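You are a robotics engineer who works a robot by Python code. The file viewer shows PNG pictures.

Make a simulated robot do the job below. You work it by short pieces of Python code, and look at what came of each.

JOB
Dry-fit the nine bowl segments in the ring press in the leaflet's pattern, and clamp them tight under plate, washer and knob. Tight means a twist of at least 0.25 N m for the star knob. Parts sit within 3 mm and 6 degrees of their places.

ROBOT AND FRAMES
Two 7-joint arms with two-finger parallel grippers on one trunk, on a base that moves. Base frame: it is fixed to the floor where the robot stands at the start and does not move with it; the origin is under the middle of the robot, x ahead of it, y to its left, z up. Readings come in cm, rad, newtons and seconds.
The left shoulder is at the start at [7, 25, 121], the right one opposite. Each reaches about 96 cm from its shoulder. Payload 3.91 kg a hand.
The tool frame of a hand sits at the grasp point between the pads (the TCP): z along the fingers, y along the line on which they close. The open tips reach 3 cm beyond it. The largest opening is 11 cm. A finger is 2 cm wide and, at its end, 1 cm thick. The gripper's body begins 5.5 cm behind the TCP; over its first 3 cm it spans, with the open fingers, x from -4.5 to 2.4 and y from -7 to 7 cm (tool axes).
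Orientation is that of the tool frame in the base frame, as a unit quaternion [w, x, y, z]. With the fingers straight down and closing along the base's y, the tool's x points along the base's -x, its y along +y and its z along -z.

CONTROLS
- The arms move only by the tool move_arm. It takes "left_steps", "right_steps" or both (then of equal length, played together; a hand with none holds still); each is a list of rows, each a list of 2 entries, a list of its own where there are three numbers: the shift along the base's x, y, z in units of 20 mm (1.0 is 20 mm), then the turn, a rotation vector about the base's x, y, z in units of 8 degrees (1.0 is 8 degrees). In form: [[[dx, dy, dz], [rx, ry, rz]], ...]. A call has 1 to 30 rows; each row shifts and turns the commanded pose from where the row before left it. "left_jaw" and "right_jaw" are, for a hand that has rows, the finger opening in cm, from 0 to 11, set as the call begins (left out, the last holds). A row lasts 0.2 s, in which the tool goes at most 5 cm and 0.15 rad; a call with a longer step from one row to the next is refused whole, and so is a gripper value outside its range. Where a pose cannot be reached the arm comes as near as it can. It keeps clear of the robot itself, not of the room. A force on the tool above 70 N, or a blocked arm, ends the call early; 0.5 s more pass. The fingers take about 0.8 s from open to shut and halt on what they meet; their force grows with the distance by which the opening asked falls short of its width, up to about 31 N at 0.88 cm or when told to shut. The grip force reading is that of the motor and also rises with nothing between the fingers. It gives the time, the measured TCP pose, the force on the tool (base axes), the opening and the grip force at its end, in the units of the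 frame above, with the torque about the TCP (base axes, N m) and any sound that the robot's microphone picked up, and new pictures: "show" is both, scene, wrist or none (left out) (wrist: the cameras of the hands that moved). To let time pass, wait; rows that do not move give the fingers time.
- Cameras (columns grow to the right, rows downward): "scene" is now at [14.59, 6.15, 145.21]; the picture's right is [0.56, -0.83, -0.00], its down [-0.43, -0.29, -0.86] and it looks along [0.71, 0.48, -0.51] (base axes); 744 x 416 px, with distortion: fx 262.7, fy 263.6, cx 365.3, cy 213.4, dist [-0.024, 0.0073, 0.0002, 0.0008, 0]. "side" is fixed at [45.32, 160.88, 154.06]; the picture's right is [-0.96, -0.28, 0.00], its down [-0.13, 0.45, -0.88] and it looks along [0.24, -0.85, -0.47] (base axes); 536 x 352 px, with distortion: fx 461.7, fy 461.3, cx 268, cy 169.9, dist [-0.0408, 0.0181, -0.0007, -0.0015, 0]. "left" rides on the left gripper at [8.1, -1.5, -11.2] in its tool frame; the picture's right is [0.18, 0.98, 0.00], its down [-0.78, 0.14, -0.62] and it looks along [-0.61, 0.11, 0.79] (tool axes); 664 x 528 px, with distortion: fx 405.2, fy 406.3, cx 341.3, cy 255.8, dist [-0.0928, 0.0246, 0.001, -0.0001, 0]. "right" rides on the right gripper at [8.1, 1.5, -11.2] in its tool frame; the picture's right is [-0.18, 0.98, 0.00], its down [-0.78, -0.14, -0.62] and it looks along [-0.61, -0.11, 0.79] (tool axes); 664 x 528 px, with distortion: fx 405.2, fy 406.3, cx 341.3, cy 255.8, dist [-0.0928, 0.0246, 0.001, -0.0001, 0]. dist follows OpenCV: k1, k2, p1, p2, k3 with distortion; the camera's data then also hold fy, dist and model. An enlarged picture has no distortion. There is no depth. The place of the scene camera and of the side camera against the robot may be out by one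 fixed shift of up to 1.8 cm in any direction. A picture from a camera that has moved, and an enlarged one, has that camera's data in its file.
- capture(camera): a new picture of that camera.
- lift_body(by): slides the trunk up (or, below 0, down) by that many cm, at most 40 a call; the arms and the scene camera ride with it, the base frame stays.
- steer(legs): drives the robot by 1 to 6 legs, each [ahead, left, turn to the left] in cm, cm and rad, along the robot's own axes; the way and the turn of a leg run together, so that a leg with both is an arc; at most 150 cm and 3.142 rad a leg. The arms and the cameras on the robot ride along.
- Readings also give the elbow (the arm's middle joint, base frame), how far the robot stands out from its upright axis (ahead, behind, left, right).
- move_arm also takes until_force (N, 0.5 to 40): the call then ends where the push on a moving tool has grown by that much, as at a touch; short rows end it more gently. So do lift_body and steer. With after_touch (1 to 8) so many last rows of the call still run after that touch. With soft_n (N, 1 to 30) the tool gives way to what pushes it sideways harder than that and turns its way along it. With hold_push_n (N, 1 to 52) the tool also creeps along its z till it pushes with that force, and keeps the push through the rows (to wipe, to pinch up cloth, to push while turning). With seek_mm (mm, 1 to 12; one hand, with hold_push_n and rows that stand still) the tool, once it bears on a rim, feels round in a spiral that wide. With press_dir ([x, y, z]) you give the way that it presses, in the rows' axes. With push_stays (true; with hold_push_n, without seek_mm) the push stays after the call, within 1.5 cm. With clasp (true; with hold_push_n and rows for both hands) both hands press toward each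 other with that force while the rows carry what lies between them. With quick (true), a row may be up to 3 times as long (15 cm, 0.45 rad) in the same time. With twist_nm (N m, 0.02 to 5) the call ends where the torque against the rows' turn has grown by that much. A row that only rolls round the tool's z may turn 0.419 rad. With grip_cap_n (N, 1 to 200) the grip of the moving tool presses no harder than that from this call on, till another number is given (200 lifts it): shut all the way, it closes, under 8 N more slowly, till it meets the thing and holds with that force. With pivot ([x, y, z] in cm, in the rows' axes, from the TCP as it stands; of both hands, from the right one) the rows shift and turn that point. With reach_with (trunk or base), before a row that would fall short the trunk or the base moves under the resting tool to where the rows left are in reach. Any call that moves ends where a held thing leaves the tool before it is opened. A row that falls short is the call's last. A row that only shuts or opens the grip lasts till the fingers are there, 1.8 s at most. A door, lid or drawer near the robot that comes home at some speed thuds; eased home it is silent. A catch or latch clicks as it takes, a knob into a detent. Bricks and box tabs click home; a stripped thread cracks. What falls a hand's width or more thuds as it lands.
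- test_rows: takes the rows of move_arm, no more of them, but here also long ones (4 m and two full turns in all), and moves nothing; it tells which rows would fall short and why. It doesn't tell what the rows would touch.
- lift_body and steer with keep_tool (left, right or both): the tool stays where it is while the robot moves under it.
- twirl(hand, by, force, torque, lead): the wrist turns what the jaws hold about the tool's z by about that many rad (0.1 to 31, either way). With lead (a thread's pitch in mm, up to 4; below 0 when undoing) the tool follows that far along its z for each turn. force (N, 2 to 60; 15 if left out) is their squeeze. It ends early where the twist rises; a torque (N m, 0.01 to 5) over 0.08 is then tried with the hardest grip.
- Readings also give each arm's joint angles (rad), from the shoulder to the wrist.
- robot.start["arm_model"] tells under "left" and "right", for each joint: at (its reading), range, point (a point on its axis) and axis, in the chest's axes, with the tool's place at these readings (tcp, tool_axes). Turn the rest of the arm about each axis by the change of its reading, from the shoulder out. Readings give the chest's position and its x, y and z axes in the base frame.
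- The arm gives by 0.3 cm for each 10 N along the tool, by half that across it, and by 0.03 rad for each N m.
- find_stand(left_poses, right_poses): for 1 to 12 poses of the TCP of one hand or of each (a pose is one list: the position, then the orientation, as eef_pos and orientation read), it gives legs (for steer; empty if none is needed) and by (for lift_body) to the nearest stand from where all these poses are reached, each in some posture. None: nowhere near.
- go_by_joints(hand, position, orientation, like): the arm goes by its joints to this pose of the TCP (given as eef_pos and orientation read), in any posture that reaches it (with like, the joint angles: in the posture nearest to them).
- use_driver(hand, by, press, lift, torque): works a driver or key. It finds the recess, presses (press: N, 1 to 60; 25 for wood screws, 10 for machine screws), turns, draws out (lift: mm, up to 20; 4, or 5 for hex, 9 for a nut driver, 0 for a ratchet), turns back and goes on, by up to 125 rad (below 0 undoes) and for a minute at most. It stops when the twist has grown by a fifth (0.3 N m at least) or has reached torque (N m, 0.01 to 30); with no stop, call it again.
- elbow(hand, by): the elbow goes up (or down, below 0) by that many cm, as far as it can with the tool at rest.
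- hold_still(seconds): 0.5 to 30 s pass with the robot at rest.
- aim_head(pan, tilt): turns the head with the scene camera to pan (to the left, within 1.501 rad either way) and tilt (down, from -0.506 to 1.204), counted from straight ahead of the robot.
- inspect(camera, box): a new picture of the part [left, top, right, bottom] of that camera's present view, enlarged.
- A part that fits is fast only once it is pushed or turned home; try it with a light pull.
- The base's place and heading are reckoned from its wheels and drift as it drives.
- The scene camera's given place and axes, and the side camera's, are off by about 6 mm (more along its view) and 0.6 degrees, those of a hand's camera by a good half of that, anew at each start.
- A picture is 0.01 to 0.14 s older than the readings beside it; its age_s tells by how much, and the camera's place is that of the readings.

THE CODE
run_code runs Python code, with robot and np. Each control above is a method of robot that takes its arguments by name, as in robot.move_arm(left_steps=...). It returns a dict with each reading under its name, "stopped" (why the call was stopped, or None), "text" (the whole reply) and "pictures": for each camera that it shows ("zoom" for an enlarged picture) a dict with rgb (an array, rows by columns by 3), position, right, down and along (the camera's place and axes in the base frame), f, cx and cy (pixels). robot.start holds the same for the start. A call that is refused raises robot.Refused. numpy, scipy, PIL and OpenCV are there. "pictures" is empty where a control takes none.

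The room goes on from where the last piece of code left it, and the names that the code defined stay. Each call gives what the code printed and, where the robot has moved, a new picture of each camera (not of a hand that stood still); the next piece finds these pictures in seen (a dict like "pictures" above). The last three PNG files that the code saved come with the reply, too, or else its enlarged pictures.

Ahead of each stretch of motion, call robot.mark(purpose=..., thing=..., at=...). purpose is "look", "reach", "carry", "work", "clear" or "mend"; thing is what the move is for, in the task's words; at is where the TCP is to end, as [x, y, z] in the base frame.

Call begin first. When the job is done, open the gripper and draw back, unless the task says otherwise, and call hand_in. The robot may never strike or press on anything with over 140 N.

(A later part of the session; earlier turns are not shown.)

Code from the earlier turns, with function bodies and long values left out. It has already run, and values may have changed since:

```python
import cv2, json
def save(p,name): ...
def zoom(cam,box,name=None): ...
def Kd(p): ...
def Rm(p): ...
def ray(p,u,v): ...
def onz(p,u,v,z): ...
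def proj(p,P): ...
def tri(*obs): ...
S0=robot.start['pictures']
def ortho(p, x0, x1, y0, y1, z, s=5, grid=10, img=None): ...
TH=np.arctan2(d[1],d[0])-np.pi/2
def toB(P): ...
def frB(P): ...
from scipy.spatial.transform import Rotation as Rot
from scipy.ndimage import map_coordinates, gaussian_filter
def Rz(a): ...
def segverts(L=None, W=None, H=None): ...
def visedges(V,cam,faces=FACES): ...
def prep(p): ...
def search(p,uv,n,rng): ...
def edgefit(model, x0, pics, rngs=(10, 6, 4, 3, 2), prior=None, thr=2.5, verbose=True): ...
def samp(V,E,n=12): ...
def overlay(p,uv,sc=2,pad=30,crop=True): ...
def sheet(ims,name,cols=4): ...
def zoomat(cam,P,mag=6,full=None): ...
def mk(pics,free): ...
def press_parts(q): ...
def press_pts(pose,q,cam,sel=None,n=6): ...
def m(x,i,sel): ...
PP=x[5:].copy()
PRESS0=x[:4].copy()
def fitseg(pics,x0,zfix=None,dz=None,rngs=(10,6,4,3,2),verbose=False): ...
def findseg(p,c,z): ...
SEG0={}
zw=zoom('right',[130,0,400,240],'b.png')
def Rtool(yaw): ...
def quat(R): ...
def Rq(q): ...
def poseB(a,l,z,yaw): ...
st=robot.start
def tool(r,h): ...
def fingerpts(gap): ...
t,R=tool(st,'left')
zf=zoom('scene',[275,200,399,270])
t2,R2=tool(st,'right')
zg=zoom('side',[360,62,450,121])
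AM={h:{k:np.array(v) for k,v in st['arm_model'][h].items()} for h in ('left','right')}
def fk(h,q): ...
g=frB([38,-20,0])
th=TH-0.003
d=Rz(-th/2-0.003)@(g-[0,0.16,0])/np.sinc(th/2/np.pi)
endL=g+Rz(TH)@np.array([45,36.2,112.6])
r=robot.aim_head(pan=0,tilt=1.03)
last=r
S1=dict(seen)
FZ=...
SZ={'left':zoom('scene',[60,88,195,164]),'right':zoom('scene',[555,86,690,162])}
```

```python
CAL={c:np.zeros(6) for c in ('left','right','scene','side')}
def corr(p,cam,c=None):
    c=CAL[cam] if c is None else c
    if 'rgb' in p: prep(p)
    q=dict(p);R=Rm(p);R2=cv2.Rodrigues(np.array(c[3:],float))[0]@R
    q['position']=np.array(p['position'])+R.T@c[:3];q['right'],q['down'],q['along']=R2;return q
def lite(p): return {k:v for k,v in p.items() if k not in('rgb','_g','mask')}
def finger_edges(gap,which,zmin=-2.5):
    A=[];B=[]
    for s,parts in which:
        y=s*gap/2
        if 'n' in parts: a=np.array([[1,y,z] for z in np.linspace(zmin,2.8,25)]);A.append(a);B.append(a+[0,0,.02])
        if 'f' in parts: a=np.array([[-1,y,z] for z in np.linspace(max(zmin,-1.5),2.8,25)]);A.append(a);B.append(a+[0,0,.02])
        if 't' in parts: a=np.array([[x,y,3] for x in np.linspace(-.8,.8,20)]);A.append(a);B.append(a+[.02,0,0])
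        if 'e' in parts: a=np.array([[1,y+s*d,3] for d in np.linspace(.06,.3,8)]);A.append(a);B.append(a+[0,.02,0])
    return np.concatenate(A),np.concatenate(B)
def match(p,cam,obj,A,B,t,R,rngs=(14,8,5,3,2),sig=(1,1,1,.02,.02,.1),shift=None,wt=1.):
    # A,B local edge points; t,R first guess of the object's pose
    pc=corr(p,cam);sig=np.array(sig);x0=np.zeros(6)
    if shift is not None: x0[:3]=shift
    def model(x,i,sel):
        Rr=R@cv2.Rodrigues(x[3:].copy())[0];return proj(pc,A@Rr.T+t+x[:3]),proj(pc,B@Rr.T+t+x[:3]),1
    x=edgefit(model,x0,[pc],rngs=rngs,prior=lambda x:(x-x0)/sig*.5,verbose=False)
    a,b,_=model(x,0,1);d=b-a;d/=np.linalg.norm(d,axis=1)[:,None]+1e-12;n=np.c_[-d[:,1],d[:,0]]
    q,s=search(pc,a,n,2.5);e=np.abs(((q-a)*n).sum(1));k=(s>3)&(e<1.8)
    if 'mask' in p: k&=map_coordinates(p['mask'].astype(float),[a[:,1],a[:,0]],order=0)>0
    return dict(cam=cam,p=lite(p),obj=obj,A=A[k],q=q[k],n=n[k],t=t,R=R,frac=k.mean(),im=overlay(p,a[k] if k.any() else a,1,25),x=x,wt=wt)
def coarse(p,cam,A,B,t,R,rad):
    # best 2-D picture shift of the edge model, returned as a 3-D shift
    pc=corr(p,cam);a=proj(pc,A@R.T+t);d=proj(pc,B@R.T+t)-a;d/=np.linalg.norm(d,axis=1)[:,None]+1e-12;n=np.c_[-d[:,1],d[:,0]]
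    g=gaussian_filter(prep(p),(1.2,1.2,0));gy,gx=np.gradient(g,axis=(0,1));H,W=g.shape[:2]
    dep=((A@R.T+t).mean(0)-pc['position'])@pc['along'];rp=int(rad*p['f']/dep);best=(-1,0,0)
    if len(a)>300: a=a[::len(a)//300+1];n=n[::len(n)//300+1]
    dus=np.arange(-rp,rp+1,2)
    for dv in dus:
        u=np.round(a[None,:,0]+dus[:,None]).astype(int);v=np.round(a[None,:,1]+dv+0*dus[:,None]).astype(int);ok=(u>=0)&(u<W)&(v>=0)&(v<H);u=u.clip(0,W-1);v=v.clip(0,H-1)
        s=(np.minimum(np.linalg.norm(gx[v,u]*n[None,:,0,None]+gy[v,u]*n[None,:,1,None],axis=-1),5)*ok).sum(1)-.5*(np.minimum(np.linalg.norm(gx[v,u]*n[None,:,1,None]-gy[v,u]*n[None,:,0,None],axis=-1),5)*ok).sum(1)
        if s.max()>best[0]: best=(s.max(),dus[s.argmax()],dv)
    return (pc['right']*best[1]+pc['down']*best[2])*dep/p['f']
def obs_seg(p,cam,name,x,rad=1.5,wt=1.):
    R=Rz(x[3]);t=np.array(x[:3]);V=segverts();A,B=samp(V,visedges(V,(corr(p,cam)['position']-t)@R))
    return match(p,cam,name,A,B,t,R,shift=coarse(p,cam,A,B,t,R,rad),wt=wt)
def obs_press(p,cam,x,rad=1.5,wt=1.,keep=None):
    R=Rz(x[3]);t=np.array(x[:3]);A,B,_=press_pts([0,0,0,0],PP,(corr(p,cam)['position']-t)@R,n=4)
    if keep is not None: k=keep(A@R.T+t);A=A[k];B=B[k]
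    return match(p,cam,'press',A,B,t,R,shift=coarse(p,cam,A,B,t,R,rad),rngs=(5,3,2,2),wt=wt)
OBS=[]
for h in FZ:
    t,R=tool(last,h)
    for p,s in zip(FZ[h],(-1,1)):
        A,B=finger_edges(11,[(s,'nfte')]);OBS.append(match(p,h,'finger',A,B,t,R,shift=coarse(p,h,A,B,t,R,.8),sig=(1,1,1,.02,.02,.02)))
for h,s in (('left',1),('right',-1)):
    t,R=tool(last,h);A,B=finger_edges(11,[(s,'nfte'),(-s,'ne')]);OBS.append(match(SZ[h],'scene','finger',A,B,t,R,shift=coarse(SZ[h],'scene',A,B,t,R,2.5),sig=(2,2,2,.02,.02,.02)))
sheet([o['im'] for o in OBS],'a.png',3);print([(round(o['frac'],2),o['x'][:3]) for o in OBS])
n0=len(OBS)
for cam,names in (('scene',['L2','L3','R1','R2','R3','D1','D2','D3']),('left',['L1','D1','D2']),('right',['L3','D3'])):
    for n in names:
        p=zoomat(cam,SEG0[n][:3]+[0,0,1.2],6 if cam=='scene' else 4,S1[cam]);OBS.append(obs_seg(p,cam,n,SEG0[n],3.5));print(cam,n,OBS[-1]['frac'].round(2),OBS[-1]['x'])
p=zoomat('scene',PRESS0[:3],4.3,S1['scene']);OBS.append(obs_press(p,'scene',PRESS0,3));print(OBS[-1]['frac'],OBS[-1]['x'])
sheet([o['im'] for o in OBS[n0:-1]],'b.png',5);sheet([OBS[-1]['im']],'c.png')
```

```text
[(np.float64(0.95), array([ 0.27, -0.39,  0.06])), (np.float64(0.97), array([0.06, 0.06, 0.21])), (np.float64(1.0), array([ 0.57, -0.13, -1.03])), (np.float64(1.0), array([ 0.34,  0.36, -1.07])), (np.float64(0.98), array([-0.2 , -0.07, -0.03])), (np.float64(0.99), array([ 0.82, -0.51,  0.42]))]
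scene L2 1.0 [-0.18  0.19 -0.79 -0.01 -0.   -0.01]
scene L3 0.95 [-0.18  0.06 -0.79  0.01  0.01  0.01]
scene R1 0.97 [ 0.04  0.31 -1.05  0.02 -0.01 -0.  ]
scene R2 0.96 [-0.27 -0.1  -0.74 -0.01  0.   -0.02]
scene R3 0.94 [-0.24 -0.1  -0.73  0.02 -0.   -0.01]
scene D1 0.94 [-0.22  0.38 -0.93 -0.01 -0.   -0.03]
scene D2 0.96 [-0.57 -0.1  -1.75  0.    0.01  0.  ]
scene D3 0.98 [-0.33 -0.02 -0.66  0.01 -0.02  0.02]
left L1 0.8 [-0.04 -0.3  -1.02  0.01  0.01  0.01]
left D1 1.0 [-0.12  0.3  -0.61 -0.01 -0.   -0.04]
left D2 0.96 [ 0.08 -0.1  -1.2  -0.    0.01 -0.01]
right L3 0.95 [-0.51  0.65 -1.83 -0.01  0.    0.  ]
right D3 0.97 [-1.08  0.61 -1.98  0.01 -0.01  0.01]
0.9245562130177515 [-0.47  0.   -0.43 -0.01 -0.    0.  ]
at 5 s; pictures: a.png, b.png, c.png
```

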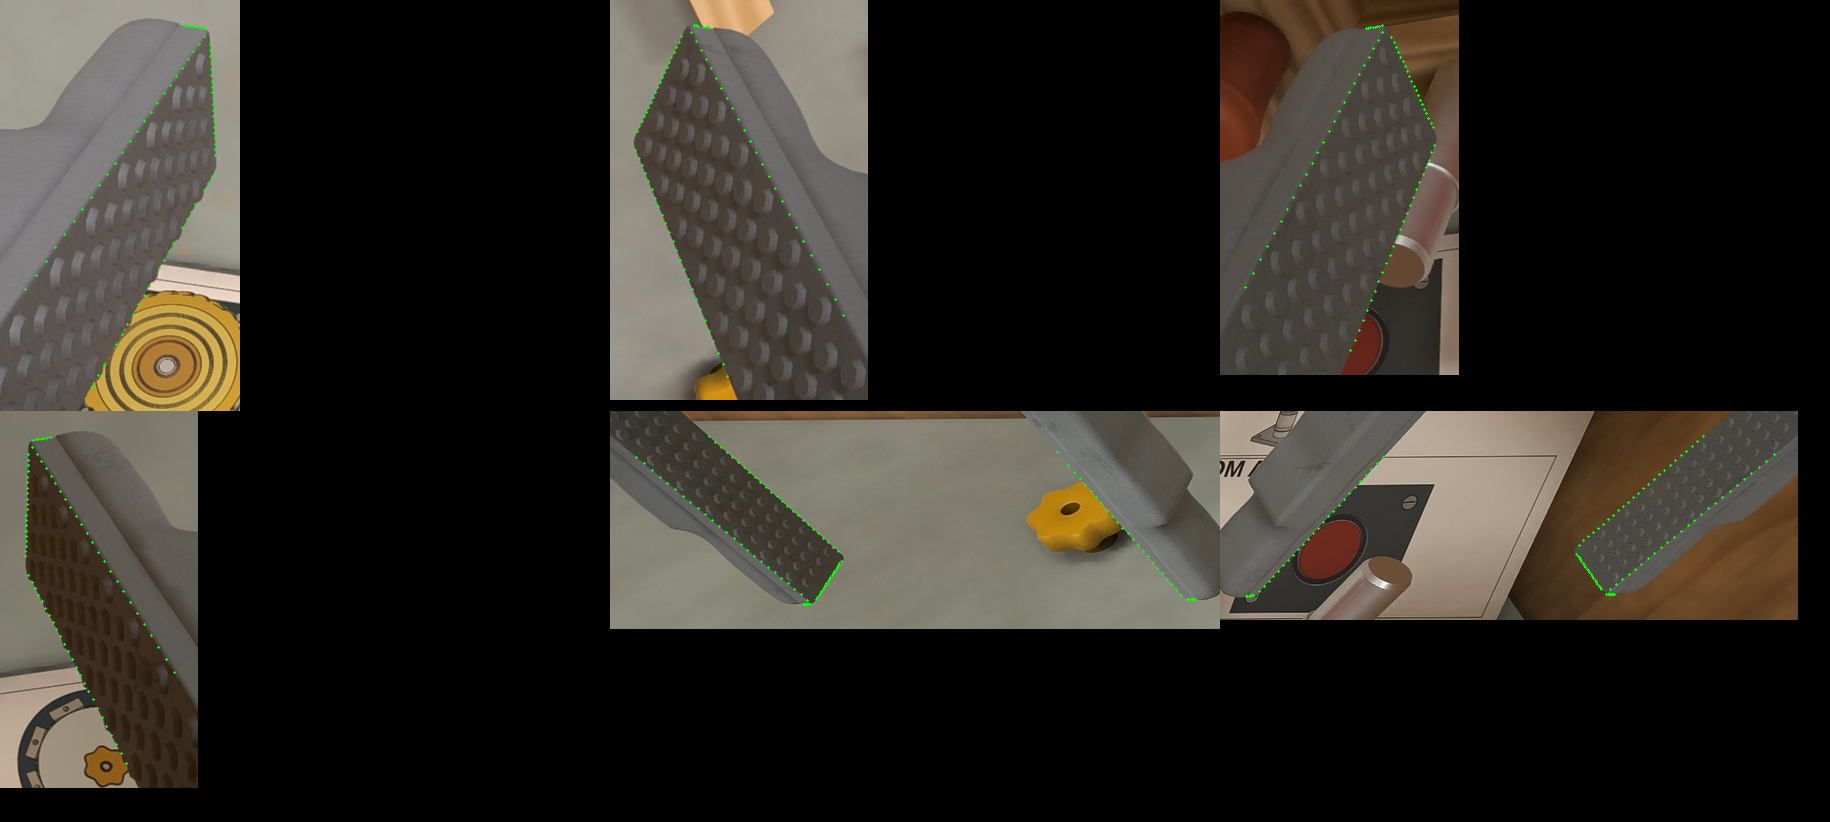

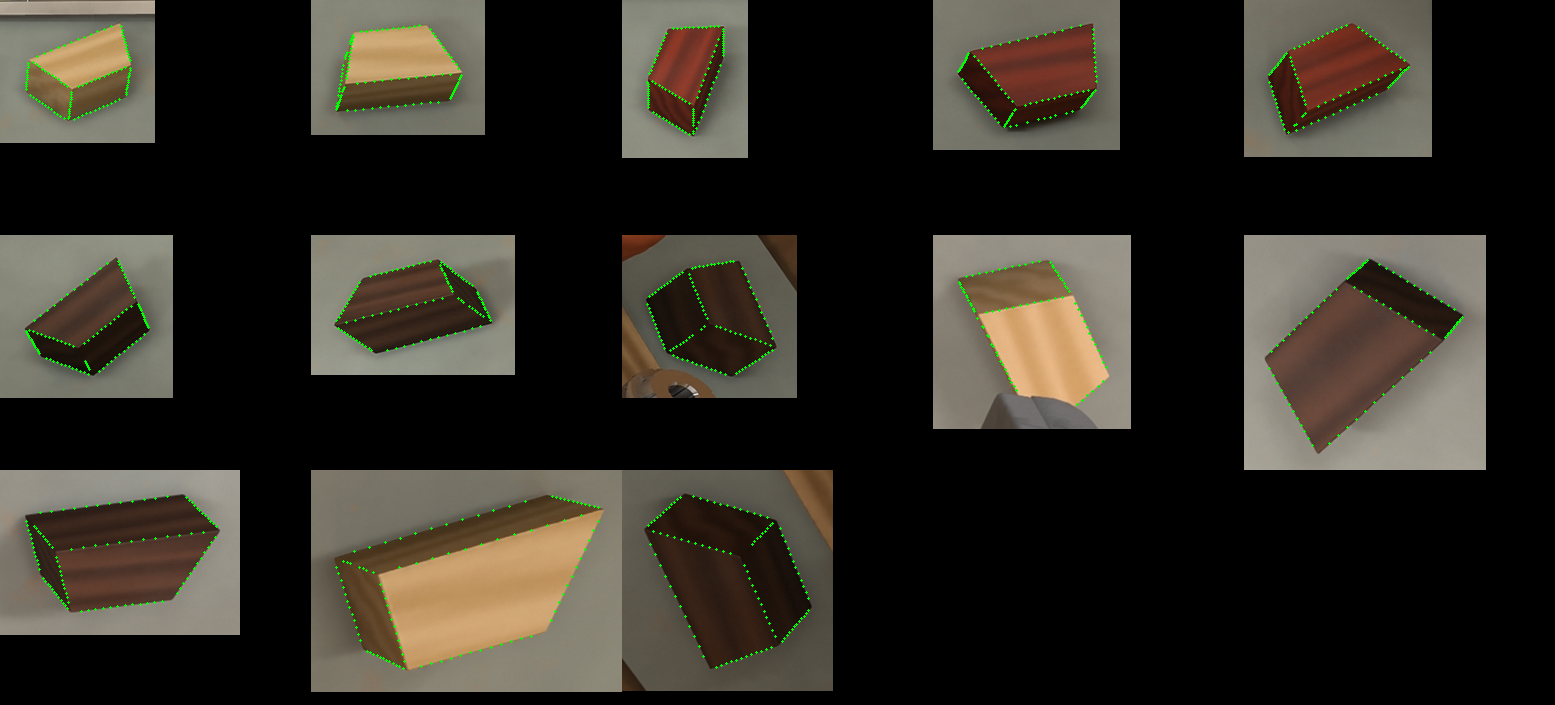

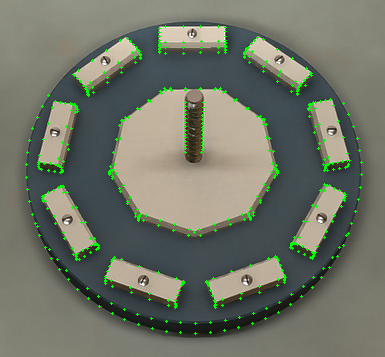

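```python
ST=dict(zb=np.array([80.3]),press=PRESS0-[0,0,.7,0],ps=np.array([1.]),ss=np.ones(3),fg=np.zeros(3))
for n in SEG0: ST[n]=SEG0[n][[0,1,3]].copy()
for c in ('left','right','scene'): ST[c]=np.zeros(6)
def world(o,S):
    A=o['A']
    if o['obj']=='finger':
        return (A+np.c_[A[:,0]*S['fg'][0],np.sign(A[:,1])*S['fg'][1],np.full(len(A),S['fg'][2])])@o['R'].T+o['t']
    if o['obj'].startswith('press'): x=S[o['obj']];return (A*S['ps'])@Rz(x[3]).T+x[:3]
    x=S[o['obj']];return (A*S['ss'])@Rz(x[2]).T+[x[0],x[1],S['zb'][0]]
def rawres(o,S,P=None):
    return ((proj(corr(o['p'],o['cam'],S[o['cam']]),world(o,S) if P is None else P)-o['q'])*o['n']).sum(1)
def whiten(o,S):
    P=world(o,S);c=P.mean(0);r0=rawres(o,S,P);own=o['obj']=='finger' and o['cam']!='scene'
    st_,sr_=(.012,.002) if own else (.05,.004)
    J=[rawres(o,S,P+e*st_)-r0 for e in np.eye(3)]+[rawres(o,S,P+np.cross(e*sr_,P-c))-r0 for e in np.eye(3)]+[rawres(o,S,P+(P-c)*(.001 if o['obj'].startswith('press') else .005))-r0]
    J=np.array(J).T;sg=1.0/o['wt'];U,s,_=np.linalg.svd(J,full_matrices=False);o['W']=(U,1/np.sqrt(sg**2+s**2)-1/sg,1/sg)
def solve(verbose=True):
    keys=list(ST);sz=np.cumsum([0]+[len(ST[k]) for k in keys]);x0=np.concatenate([ST[k] for k in keys])
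    un=lambda x:{k:x[sz[i]:sz[i+1]] for i,k in enumerate(keys)}
    for o in OBS:
        if 'W' not in o: whiten(o,ST)
    def ores(o,S):
        r=rawres(o,S);U,a,b=o['W'];return r*b+U@(a*(U.T@r))
    def pri(x):
        S=un(x)
        return np.r_[S['left']/[.4,.4,.5,.006,.006,.006],S['right']/[.4,.4,.5,.006,.006,.006],S['scene']/[1,1,1,.01,.01,.01],(S['ps']-1)/.02,(S['ss']-1)/.02,S['fg']/[.04,.05,.04],(x-x0)/30]
    x=x0.copy()
    for it in range(4):
        S=un(x);r=pri(x);J=np.array([(pri(x+e*1e-5)-r)/1e-5 for e in np.eye(len(x))]).T;H=J.T@J;g=J.T@r
        for o in OBS:
            ks=[o['cam']]+(['fg'] if o['obj']=='finger' else [o['obj'],'ps'] if o['obj'].startswith('press') else [o['obj'],'ss','zb'])
            idx=np.concatenate([np.arange(sz[keys.index(k)],sz[keys.index(k)+1]) for k in ks]);r=ores(o,S);J=[]
            for i in idx: y=x.copy();y[i]+=1e-5;J.append((ores(o,un(y))-r)/1e-5)
            J=np.array(J).T;H[np.ix_(idx,idx)]+=J.T@J;g[idx]+=J.T@r
        x=x-np.linalg.solve(H,g)
    ST.update(un(x));sd=un(np.sqrt(np.diag(np.linalg.inv(H))))
    for c in ('left','right','scene'): CAL[c]=ST[c]
    if verbose:
        for k in ['left','right','scene','zb','ps','ss','fg']+[k for k in keys if k.startswith('press')]: print(k,np.array2string(ST[k],precision=3),'+-',np.array2string(sd[k],precision=3))
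        print('rms',' '.join('%s:%s:%.1f'%(o['cam'][0],o['obj'],np.sqrt((rawres(o,ST)**2).mean())) for o in OBS))
solve()
for n in SEG0: print(n,toB(np.r_[ST[n][:2],0]),np.degrees(ST[n][2]-TH)%360)
pc=corr(S1['right'],'right');print([toB(onz(pc,*uv,ST['zb'][0])) for uv in [(1,137),(110,296)]])
pc=corr(zw,'right');print([toB(onz(pc,*uv,0)) for uv in [(80,5),(291,262),(444,441)]])
```

```text
left [ 0.13  -0.213  0.627  0.    -0.007  0.003] +- [0.025 0.037 0.066 0.002 0.001 0.001]
right [ 0.011  0.141 -0.479  0.     0.001 -0.003] +- [0.027 0.041 0.07  0.002 0.001 0.001]
scene [-0.296  0.019  0.563  0.002  0.003 -0.01 ] +- [0.097 0.083 0.063 0.001 0.001 0.001]
zb [80.057] +- [0.106]
ps [1.] +- [0.02]
ss [0.994 0.997 0.98 ] +- [0.002 0.002 0.003]
fg [-0.029  0.065 -0.002] +- [0.004 0.02  0.04 ]
press [81.83  14.503 81.926  0.422] +- [0.533 0.233 1.163 0.004]
rms l:finger:0.6 l:finger:0.4 r:finger:0.4 r:finger:0.4 s:finger:0.7 s:finger:0.4 s:L2:0.1 s:L3:0.4 s:R1:0.3 s:R2:0.5 s:R3:0.3 s:D1:0.3 s:D2:0.3 s:D3:0.4 l:L1:0.7 l:D1:0.6 l:D2:0.5 r:L3:0.5 r:D3:0.5 s:press:0.5
L1 [94.77 36.41  0.  ] 314.60409241687586
L2 [103.47 -29.05   0.  ] 26.570156427898347
L3 [ 88.48 -36.76   0.  ] 185.45573834636878
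R1 [101.75 -21.14   0.  ] 252.34856108840162
R2 [ 74.44 -38.77   0.  ] 12.825720613258442
R3 [ 81.08 -50.72   0.  ] 203.15544746414824
D1 [90.28  1.81  0.  ] 47.26055418408893
D2 [95.76 47.88  0.  ] 199.13804856245886
D3 [ 95.07 -93.36   0.  ] 259.31189340289666
[array([ 85.16, -99.98,  80.06]), array([ 109.7 , -100.13,   80.06])]
[array([ -2.67, -99.17,   0.  ]), array([ 34.95, -99.99,   0.  ]), array([ 71.45, -99.95,   0.  ])]
at 5 s; pictures: none, as the robot has not moved
```

```python
def rows_for(h,wps,v=4.0,w=0.14,blend=4.0,start=None):
    # wps: [(pos, R)], rounded corners, eased speed
    t0,R0=start or tool(last,h);P=[t0]+[np.array(p,float) for p,_ in wps];Rs=[R0]
    for _,R in wps: Rs.append(Rs[-1] if R is None else R)
    rv=[Rot.from_matrix(Rs[i+1]@Rs[i].T).as_rotvec() for i in range(len(wps))]
    L=np.array([max(np.linalg.norm(P[i+1]-P[i]),np.linalg.norm(rv[i])*v/w,1e-6) for i in range(len(wps))]);S=np.r_[0,np.cumsum(L)]
    def at(s):
        i=min(max(np.searchsorted(S,s)-1,0),len(L)-1);f=(s-S[i])/L[i];return P[i]+f*(P[i+1]-P[i]),Rot.from_rotvec(rv[i]*f).as_matrix()@Rs[i]
    n=1
    while True:
        k=np.arange(n);sp=np.minimum(1,np.minimum(k+1,n-k)/2.5)
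        if sp.sum()*v>=S[-1]: break
        n+=1
    ss=np.cumsum(sp)/sp.sum()*S[-1];rows=[];poses=[];pp,Rp=t0,R0
    for s in ss:
        b=max(min(blend,s,S[-1]-s),0);p=np.mean([at(s+d)[0] for d in np.linspace(-b,b,9)],0);R=at(s)[1]
        rows.append([((p-pp)/2).tolist(),(Rot.from_matrix(R@Rp.T).as_rotvec()/np.radians(8)).tolist()]);pp,Rp=p,R;poses.append((p,R))
    return rows,poses
def yawof(R): return np.arctan2(-R[0,1],R[1,1])
def rep(r,h):
    t,R=tool(r,h)
    print(h,'t',r['time'],'B',toB(t),'yaw %.1f'%((np.degrees(yawof(R)-TH)+180)%360-180),'tilt',np.degrees(toB(R[:,2])[:2]),'F',r[h+'_contact_force'],'T',r[h+'_ft_torque'],'gap',r[h+'_finger_gap'],r[h+'_finger_force'],'elb',toB(r[h+'_elbow']),'q',r[h+'_joint angles'],'chest',r['chest position'][2],'| stop:',r['stopped'],{k:v for k,v in r.items() if k not in robot.start})
def go(h,wps,jaw=None,v=4.0,w=.14,blend=4.0,still=0,**kw):
    global last
    rows,_=rows_for(h,wps,v,w,blend);rows+=[[[0,0,0],[0,0,0]]]*still
    for i in range(0,len(rows),30):
        a={h+'_steps':rows[i:i+30]}
        if jaw is not None: a[h+'_jaw']=jaw
        last=robot.move_arm(**a,**kw);rep(last,h)
        if last['stopped']: break
    return last
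def jaw(h,g,n=1,**kw):
    global last
    last=robot.move_arm(**{h+'_steps':[[[0,0,0],[0,0,0]]]*n,h+'_jaw':g},**kw);rep(last,h);return last
def mark(purpose,thing,at): robot.mark(purpose=purpose,thing=thing,at=[float(v) for v in at])
TIP=1.3
def grasp_pose(n,s):
    x=ST[n];return np.array([x[0],x[1],ST['zb'][0]+TIP+3]),Rtool(x[2]-s*np.pi/2)
NAME={'L':'light bowl segment','R':'red bowl segment','D':'dark bowl segment'}
SIGN=dict(L1=-1,L2=1,L3=-1,R1=-1,R2=1,R3=-1,D1=1,D2=-1,D3=-1)
g,R=grasp_pose('L2',1)
print(robot.test_rows(right_steps=rows_for('right',[(g+[0,0,5],R)])[0])['text'])
mark('reach',NAME['L'],g);q_before=last
go('right',[(g+[0,0,5],R)],jaw=4.5)
```

```text
every row is in reach
right t 8.3 B [103.49 -28.92  89.24] yaw -63.3 tilt [ 0.09 -0.24] F [0.7, -0.1, 0.1] T [-0.01, 0.03, -0.03] gap 4.47 0.0 elb [ 81.11 -58.69 109.58] q [1.257, 0.389, -1.41, 1.398, -1.869, 1.557, -1.051] chest 120.98 | stop: None {"right joints allow a turn about the tool's z of": [4.363, -1.92]}
at 8 s; pictures: scene, right, side
```

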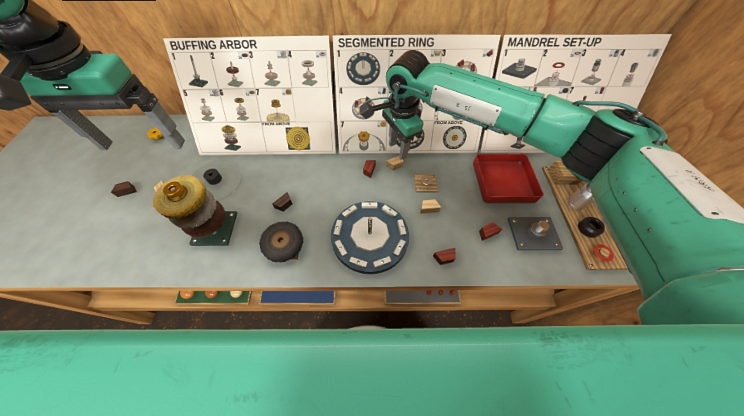

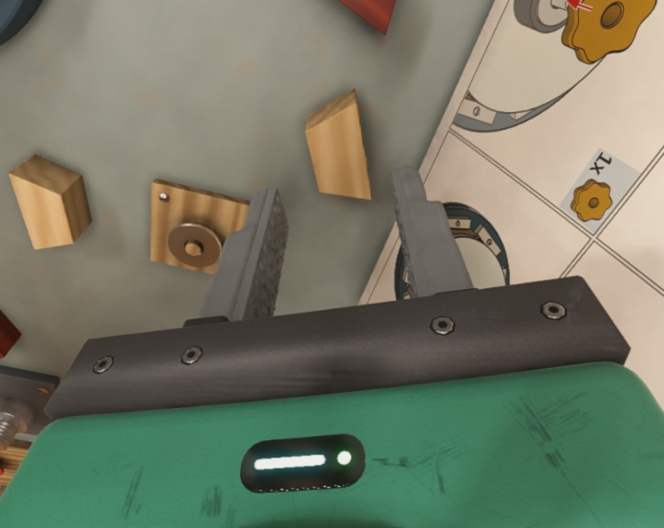

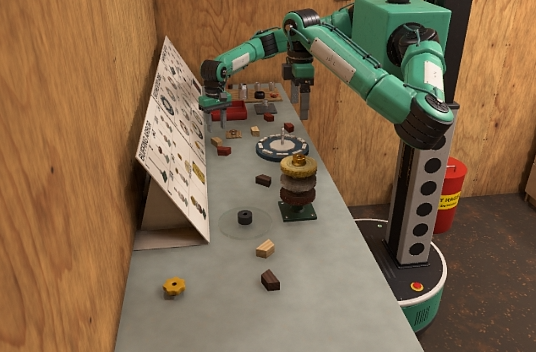

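```python
def segx(n): return np.r_[ST[n][:2],ST['zb'][0],ST[n][2]]
def look_segs(h,names,mag=3,name='a.png',verbose=True):
    full=robot.capture(camera=h)['pictures'][h];new=[]
    for n in names:
        p=zoomat(h,segx(n)[:3]+[0,0,1.2],mag,full);o=obs_seg(p,h,n,segx(n),.6,wt=.7);print(n,o['frac'].round(2),o['x']);new.append(o)
        if o['frac']>.6: OBS.append(o)
    sheet([o['im'] for o in new],name);solve(verbose)
def look_fingers(h,name='b.png'):
    t,R=tool(last,h);p=zoomat(h,t+R@[0,0,1.],2.6);A,B=finger_edges(last[h+'_finger_gap'],[(1,'nte'),(-1,'nte')])
    o=match(p,h,'finger',A,B,t,R,rngs=(8,5,3,2),sig=(.3,.3,.3,.02,.02,.02));print(o['frac'],o['x']);sheet([o['im']],name);return o
o=look_fingers('right')
look_segs('right',['L2','L3'])
print(toB(segx('L2')[:3]),np.degrees(ST['L2'][2]-TH))
t,R=tool(last,'right');pc=corr(seen['right'],'right')
for uv in [(582,277),(90,340)]:
    o_,w_=ray(pc,*uv);o_=(o_-t)@R;w_=w_@R;print('rail corner',o_+w_*(-5.5-o_[2])/w_[2])
zwash=zoom('right',[130,170,270,281],'c.png')
```

```text
0.6320754716981132 [-0.05 -0.04  0.3  -0.01  0.   -0.06]
L2 0.98 [-0.19 -0.03 -0.06 -0.01  0.01 -0.01]
L3 1.0 [-0.25 -0.1  -0.12  0.01 -0.    0.  ]
left [ 0.126 -0.2    0.627 -0.001 -0.007  0.003] +- [0.024 0.036 0.062 0.002 0.001 0.001]
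right [-0.026  0.175 -0.482 -0.002 -0.001 -0.003] +- [0.023 0.037 0.065 0.002 0.001 0.001]
scene [-0.34  -0.016  0.567  0.003  0.003 -0.01 ] +- [0.094 0.081 0.061 0.001 0.001 0.001]
zb [80.11] +- [0.072]
ps [1.] +- [0.02]
ss [0.992 0.995 0.981] +- [0.002 0.002 0.003]
fg [-0.029  0.065 -0.001] +- [0.004 0.018 0.04 ]
press [81.79  14.537 81.911  0.422] +- [0.532 0.232 1.164 0.004]
rms l:finger:0.7 l:finger:0.5 r:finger:0.5 r:finger:0.5 s:finger:0.4 s:finger:1.5 s:L2:0.6 s:L3:0.7 s:R1:0.3 s:R2:0.5 s:R3:0.3 s:D1:0.5 s:D2:0.4 s:D3:0.6 l:L1:0.7 l:D1:0.8 l:D2:0.7 r:L3:1.2 r:D3:0.9 s:press:0.5 r:L2:1.5 r:L3:2.6
[103.32 -28.96  80.11] 26.301047349854887
rail corner [ 2.07  5.46 -5.5 ]
rail corner [ 2.17 -5.89 -5.5 ]
at 8 s; pictures: b.png, a.png, c.png
```

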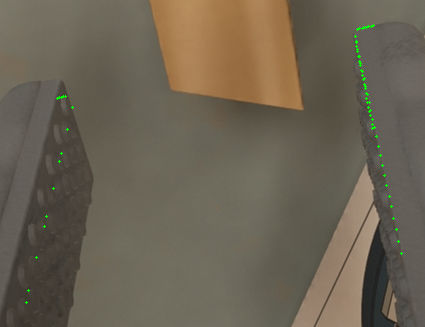

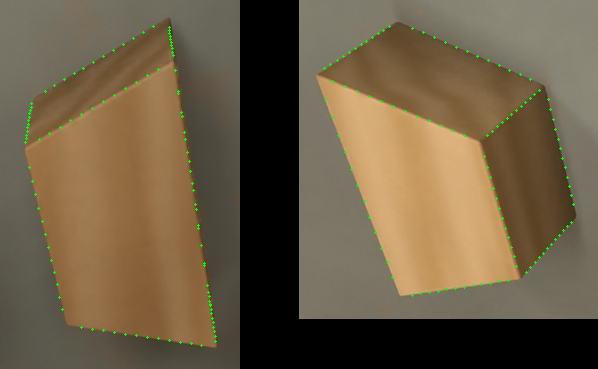

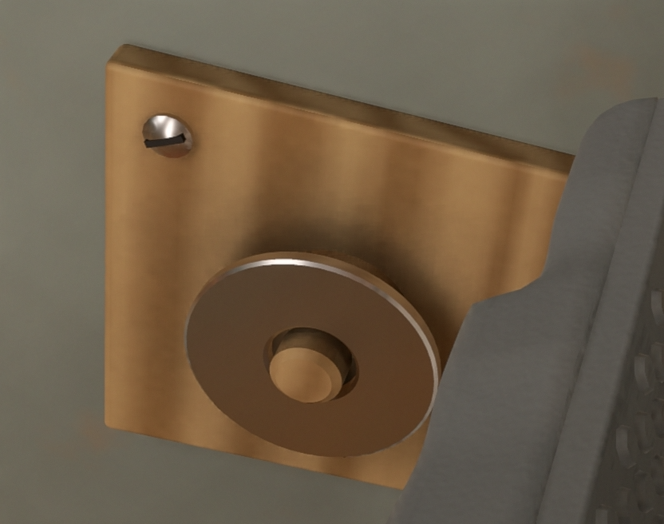

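```python
RC=5.895
def slot_frame(deg):
    x=ST['press'];a=x[3]+np.radians(deg);u=np.array([np.cos(a),np.sin(a),0]);return x[:3]+u*RC*ST['ps'][0],a,u
def pick(h,n):
    g,R=grasp_pose(n,SIGN[n]);mark('reach',NAME[n[0]],g)
    r=go(h,[(g,R)],v=2.5)
    if r['stopped']: return False
    r=jaw(h,0);return 2.1<r[h+'_finger_gap']<2.8
def carry(h,n,deg,via=(),out=0.,lift=5.5,hov=3.0):
    c,a,u=slot_frame(deg);R=Rtool(a-SIGN[n]*np.pi/2);t,R0=tool(last,h);e=c+[0,0,TIP+3]
    mark('carry',NAME[n[0]],e)
    return go(h,[(t+[0,0,lift],None)]+list(via)+[(e+u*out+[0,0,hov+1.5],R),(e+u*out+[0,0,hov],R)],blend=3)
if pick('right','L2'): carry('right','L2',0,hov=2.0)
```

```text
right t 9.6 B [103.33 -28.83  84.4 ] yaw -64.0 tilt [-0.08  0.08] F [1.2, 0.9, 0.1] T [0.01, -0.03, 0.02] gap 4.47 0.0 elb [ 80.43 -58.43 107.4 ] q [1.199, 0.379, -1.438, 1.354, -1.908, 1.484, -1.061] chest 120.98 | stop: None {"right joints allow a turn about the tool's z of": [4.538, -1.92]}
right t 10.1 B [103.31 -28.77  84.4 ] yaw -63.9 tilt [-0.08  0.08] F [-0.4, 0.0, -0.4] T [0.0, -0.03, 0.01] gap 2.49 31.2 elb [ 80.61 -58.28 107.31] q [1.199, 0.377, -1.438, 1.353, -1.906, 1.485, -1.061] chest 120.98 | stop: None {'left_mean force': [0.18, 0.06, -0.28], 'right_mean force': [0.09, 0.0, -0.02], "right joints allow a turn about the tool's z of": [4.538, -1.92]}
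right t 12.3 B [ 86.34 -21.02  88.13] yaw -90.1 tilt [-0.13 -0.22] F [-0.1, 0.7, 0.3] T [0.02, -0.01, -0.04] gap 2.49 31.0 elb [ 79.66 -57.73 105.38] q [1.138, 0.358, -1.442, 1.854, -1.97, 1.655, -0.119] chest 120.98 | stop: None {"right joints allow a turn about the tool's z of": [3.316, -2.967]}
at 12 s; pictures: scene, right, side
```

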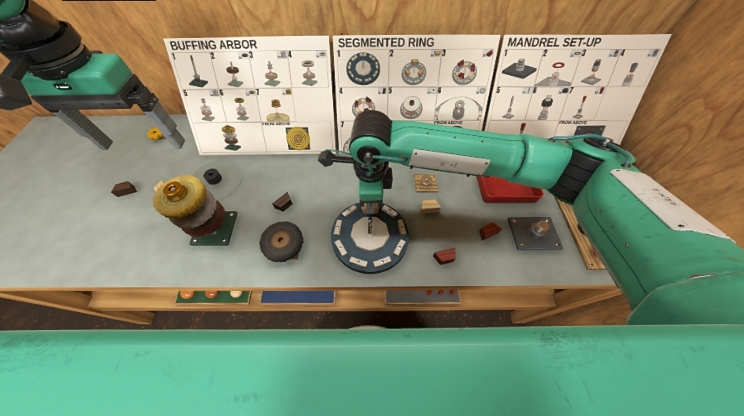

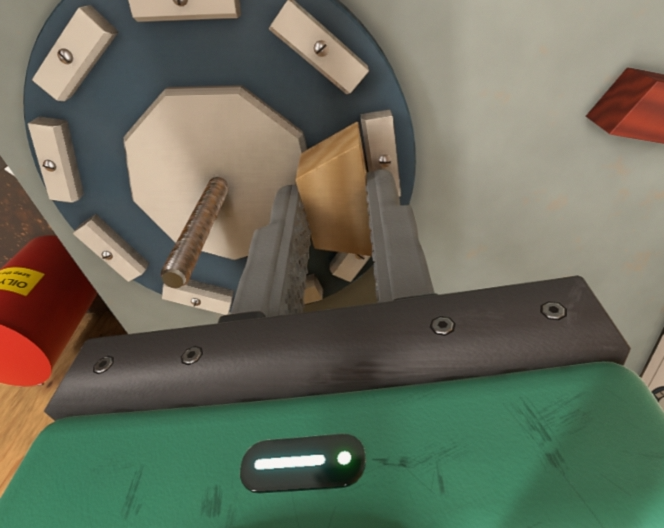

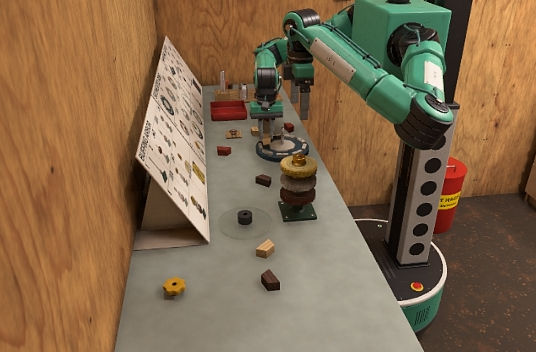

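```python
import itertools
PLACED={}
def box(x,y,z): return np.array(list(itertools.product(x,y,z)),float)
def hand_hulls(h,r=None):
    r=r or last;t,R=tool(r,h);g=r[h+'_finger_gap']/2;H=[]
    for s in (-1,1): H+=[box((-1.02,1.02),(s*g,s*(g+1.1)),(0,3.02)),box((-1.15,1.15),(s*g,s*(g+1.8)),(-5.5,.8))]
    H.append(box((-4.5,2.3),(-5.9,5.9),(-7,-5.45)))
    return [b@R.T+t for b in H]
def mkmask(p,cam,hulls,dil=3):
    pc=corr(p,cam);m=np.zeros(p['rgb'].shape[:2],np.uint8)
    for V in hulls:
        if ((V-pc['position'])@pc['along']).min()<.5: continue
        cv2.fillConvexPoly(m,cv2.convexHull(np.clip(proj(pc,V),-20000,20000).astype(np.int32)),1)
    p['mask']=cv2.dilate(m,np.ones((2*dil+1,2*dil+1),np.uint8))==0
def slot_verts(deg):
    c,a,u=slot_frame(deg);return (segverts()*ST['ss'])@Rz(a).T+c
def held_nom(h,n):
    t,R=tool(last,h);return t+R@[0,0,TIP+3],R@Rtool(-SIGN[n]*np.pi/2).T
def look_press(h,extra=(),add=True,key='press'):
    p=zoom(h,[0,0,664,528]);mkmask(p,h,hand_hulls(h)+list(extra)+[slot_verts(d) for d in PLACED])
    x=ST[key];R=Rz(x[3]);A,B,_=press_pts([0,0,0,0],PP,(corr(p,h)['position']-x[:3])@R,n=5)
    pc=corr(p,h);s=ST['ps'][0];uv=proj(pc,A*s@R.T+x[:3]);k=(map_coordinates(p['mask'].astype(float),[uv[:,1],uv[:,0]],order=0)>0)&(uv[:,1]<340)
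    o=match(p,h,key,A[k]*s,B[k]*s,x[:3].copy(),R,rngs=(8,5,3,2,2),sig=(.5,.5,.5,.01,.01,.02));o['A']=o['A']/s
    print('press',o['frac'].round(2),len(o['A']),toB(o['x'][:3]),np.degrees(o['x'][3:]))
    if add and o['frac']>.6: OBS.append(o)
    return o
def look_held(h,n):
    t,R=held_nom(h,n);p=zoomat(h,t+[0,0,1.2],3);mkmask(p,h,hand_hulls(h),2);V=segverts()*ST['ss']
    A,B=samp(V,visedges(V,(corr(p,h)['position']-t)@R),20)
    o=match(p,h,n,A,B,t,R,rngs=(14,8,5,3,2),sig=(.3,.3,.03,.01,.01,.01))
    tt,Rt=tool(last,h);print('held',o['frac'].round(2),'off(seg axes)',o['x'][:3]@R,np.degrees(o['x'][3:]));return o
t,R=held_nom('right','L2')
o1=look_press('right',[segverts()@R.T+t]);look_segs('right',['R1'],name='b.png');o2=look_held('right','L2')
o1=look_press('right',[segverts()@R.T+t],add=False)
sheet([o1['im'],o2['im']],'a.png')
save(zoomat('scene',t,6),'c.png')
```

```text
press 0.89 483 [-0.17  0.09 -0.01] [ 0.06 -0.07  0.12]
R1 0.57 [-0.1   0.09  0.03  0.02 -0.   -0.  ]
left [ 0.124 -0.196  0.616 -0.001 -0.007  0.003] +- [0.024 0.036 0.06  0.002 0.001 0.001]
right [-0.021  0.18  -0.498 -0.002 -0.001 -0.003] +- [0.023 0.036 0.061 0.001 0.001 0.001]
scene [-0.383 -0.013  0.556  0.003  0.002 -0.01 ] +- [0.088 0.081 0.06  0.001 0.001 0.001]
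zb [80.107] +- [0.071]
ps [0.998] +- [0.002]
ss [0.992 0.995 0.981] +- [0.002 0.002 0.003]
fg [-0.028  0.069 -0.001] +- [0.004 0.017 0.04 ]
press [81.664 14.55  81.973  0.423] +- [0.043 0.044 0.086 0.003]
rms l:finger:0.7 l:finger:0.5 r:finger:0.5 r:finger:0.6 s:finger:1.0 s:finger:1.5 s:L2:0.5 s:L3:0.5 s:R1:0.3 s:R2:0.5 s:R3:0.3 s:D1:0.6 s:D2:0.4 s:D3:0.6 l:L1:0.7 l:D1:1.0 l:D2:0.6 r:L3:1.4 r:D3:0.9 s:press:1.0 r:L2:1.2 r:L3:2.4 r:press:1.2
held 0.66 off(seg axes) [-0.2   0.2   0.35] [ 0.25 -0.36 -2.61]
press 0.92 490 [-0.04  0.05 -0.02] [ 0.06 -0.08  0.04]
at 12 s; pictures: b.png, a.png, c.png
```

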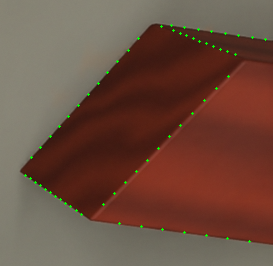

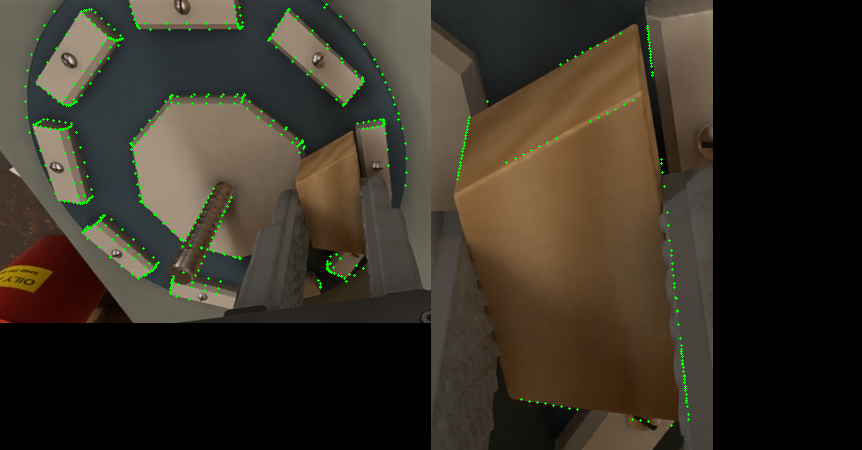

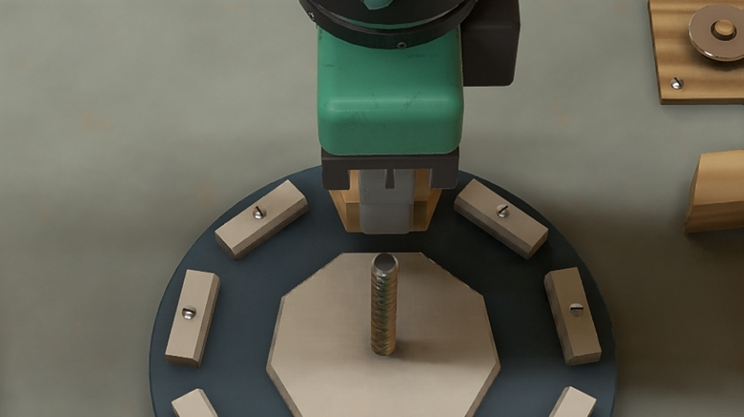

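```python
def grid3(p,cam,A,B,t,R,gx_,gy_,gz_):
    pc=corr(p,cam);a=proj(pc,A@R.T+t);d=proj(pc,B@R.T+t)-a;d/=np.linalg.norm(d,axis=1)[:,None]+1e-12;n=np.c_[-d[:,1],d[:,0]]
    g=gaussian_filter(prep(p),(1.2,1.2,0));gy,gx=np.gradient(g,axis=(0,1));H,W=g.shape[:2];best=(-1,None)
    m=map_coordinates(p['mask'].astype(float),[a[:,1],a[:,0]],order=0) if 'mask' in p else 1
    for s in itertools.product(gx_,gy_,gz_):
        uv=np.round(proj(pc,(A+s)@R.T+t)).astype(int);u=uv[:,0].clip(0,W-1);v=uv[:,1].clip(0,H-1)
        sc=(np.minimum(np.linalg.norm(gx[v,u]*n[:,:1]+gy[v,u]*n[:,1:],axis=-1),6)*m).sum()
        if sc>best[0]: best=(sc,R@np.array(s))
    return best[1]
def look_held(h,n):
    t,R=held_nom(h,n);p=zoomat(h,t+[0,0,1.2],3);mkmask(p,h,hand_hulls(h),4);V=segverts()*ST['ss']
    E=[e for e in visedges(V,(corr(p,h)['position']-t)@R) if e not in((0,1),(2,3))];A,B=samp(V,E,20)
    sh=grid3(p,h,A,B,t,R,np.arange(-.12,.13,.03),np.arange(-.45,.46,.03),np.arange(-.3,.31,.05))
    o=match(p,h,n,A,B,t,R,rngs=(4,3,2,2),sig=(.1,.1,.1,.003,.003,.003),shift=sh)
    print('held',o['frac'].round(2),'off(seg axes)',o['x'][:3]@R,np.degrees(o['x'][3:]));o['off']=o['x'][:3]@R;return o
o2=look_held('right','L2');sheet([o2['im']],'a.png')
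```

```text
held 0.52 off(seg axes) [-0.1   0.19  0.38] [ 0.48  0.51 -0.07]
at 12 s; pictures: a.png
```

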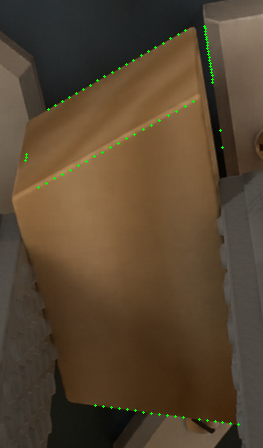

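```python
h='right';t,R=held_nom(h,'L2');p=zoomat(h,t+[0,0,1.2],3);V=segverts()*ST['ss'];pc=corr(p,h)
A,B=samp(V,visedges(V,(pc['position']-t)@R),20);tt,Rt=tool(last,h);F,_=finger_edges(2.49+.138,[(1,'nte'),(-1,'nte')])
sheet([overlay(p,np.r_[proj(pc,A@R.T+t),proj(pc,F@Rt.T+tt)],2,crop=False)],'a.png');print(proj(pc,V@R.T+t)*2)
```

```text
[[871.99 694.78]
 [779.85  73.59]
 [443.93 266.14]
 [538.33 646.83]
 [896.61 871.73]
 [797.91 208.7 ]
 [419.99 417.25]
 [527.34 821.63]]
at 12 s; pictures: a.png
```

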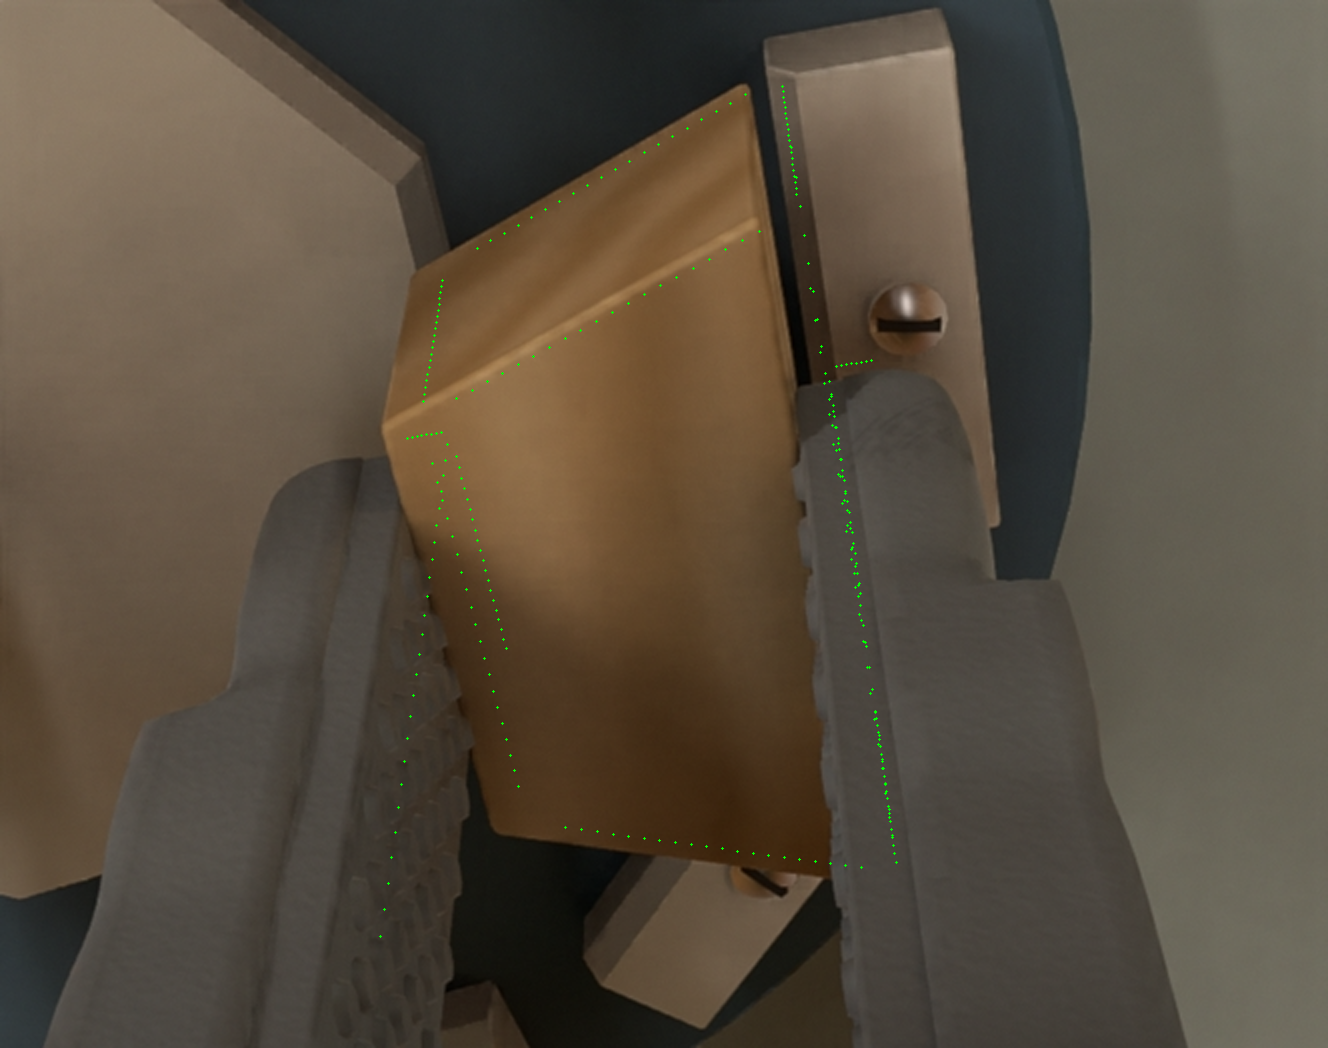

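```python
for r_,p_ in ((st,S0['right']),(q_before,S1['right']),(q_before,FZ['right'][0]),(q_before,FZ['right'][1]),(last,seen['right']),(last,p)):
    t_,R_=tool(r_,'right');print(np.array2string((p_['position']-t_)@R_,precision=3),np.array2string((Rm(p_)@R_).ravel(),precision=4),p_['f'],p_['cx'],p_['cy'],p_['rgb'].shape)
pz=zoom('right',[0,0,664,528]);print(lite(pz))
for p_ in (S0['right'],seen['right']): 
    pass
sheet([overlay(q_,np.r_[proj(corr(q_,h),A@R.T+t),proj(corr(q_,h),F@Rt.T+tt)],4) for q_ in (seen['right'],pz)],'a.png')
```

```text
[  8.312   1.6   -11.153] [-0.1788  0.9839 -0.0017 -0.7742 -0.1418 -0.6168 -0.6071 -0.109   0.7871] 405.2 341.3 255.8 (528, 664, 3)
[  8.08    1.608 -11.077] [-0.1764  0.9843  0.0001 -0.775  -0.1389 -0.6165 -0.6068 -0.1088  0.7874] 405.2 341.3 255.8 (528, 664, 3)
[  8.08    1.608 -11.077] [-0.1764  0.9843  0.0001 -0.775  -0.1389 -0.6165 -0.6068 -0.1088  0.7874] 1217.9 818.2 222.4 (524, 664, 3)
[  8.08    1.608 -11.077] [-0.1764  0.9843  0.0001 -0.775  -0.1389 -0.6165 -0.6068 -0.1088  0.7874] 1187.4 -261.4 378.2 (524, 664, 3)
[  8.106   1.358 -11.314] [-0.1768  0.9843 -0.001  -0.7757 -0.1399 -0.6153 -0.6058 -0.108   0.7883] 405.2 341.3 255.8 (528, 664, 3)
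[  8.106   1.358 -11.314] [-0.1768  0.9843 -0.001  -0.7757 -0.1399 -0.6153 -0.6058 -0.108   0.7883] 1187.3 325.2 437.6 (524, 664, 3)
{'position': array([85.12, 24.87, 99.41]), 'right': array([ 0.97,  0.25, -0.  ]), 'down': array([ 0.19, -0.76,  0.62]), 'along': array([ 0.15, -0.6 , -0.79]), 'f': 370.7, 'cx': 341.6, 'cy': 254.2, 'age_s': 0.085}
at 12 s; pictures: a.png
```

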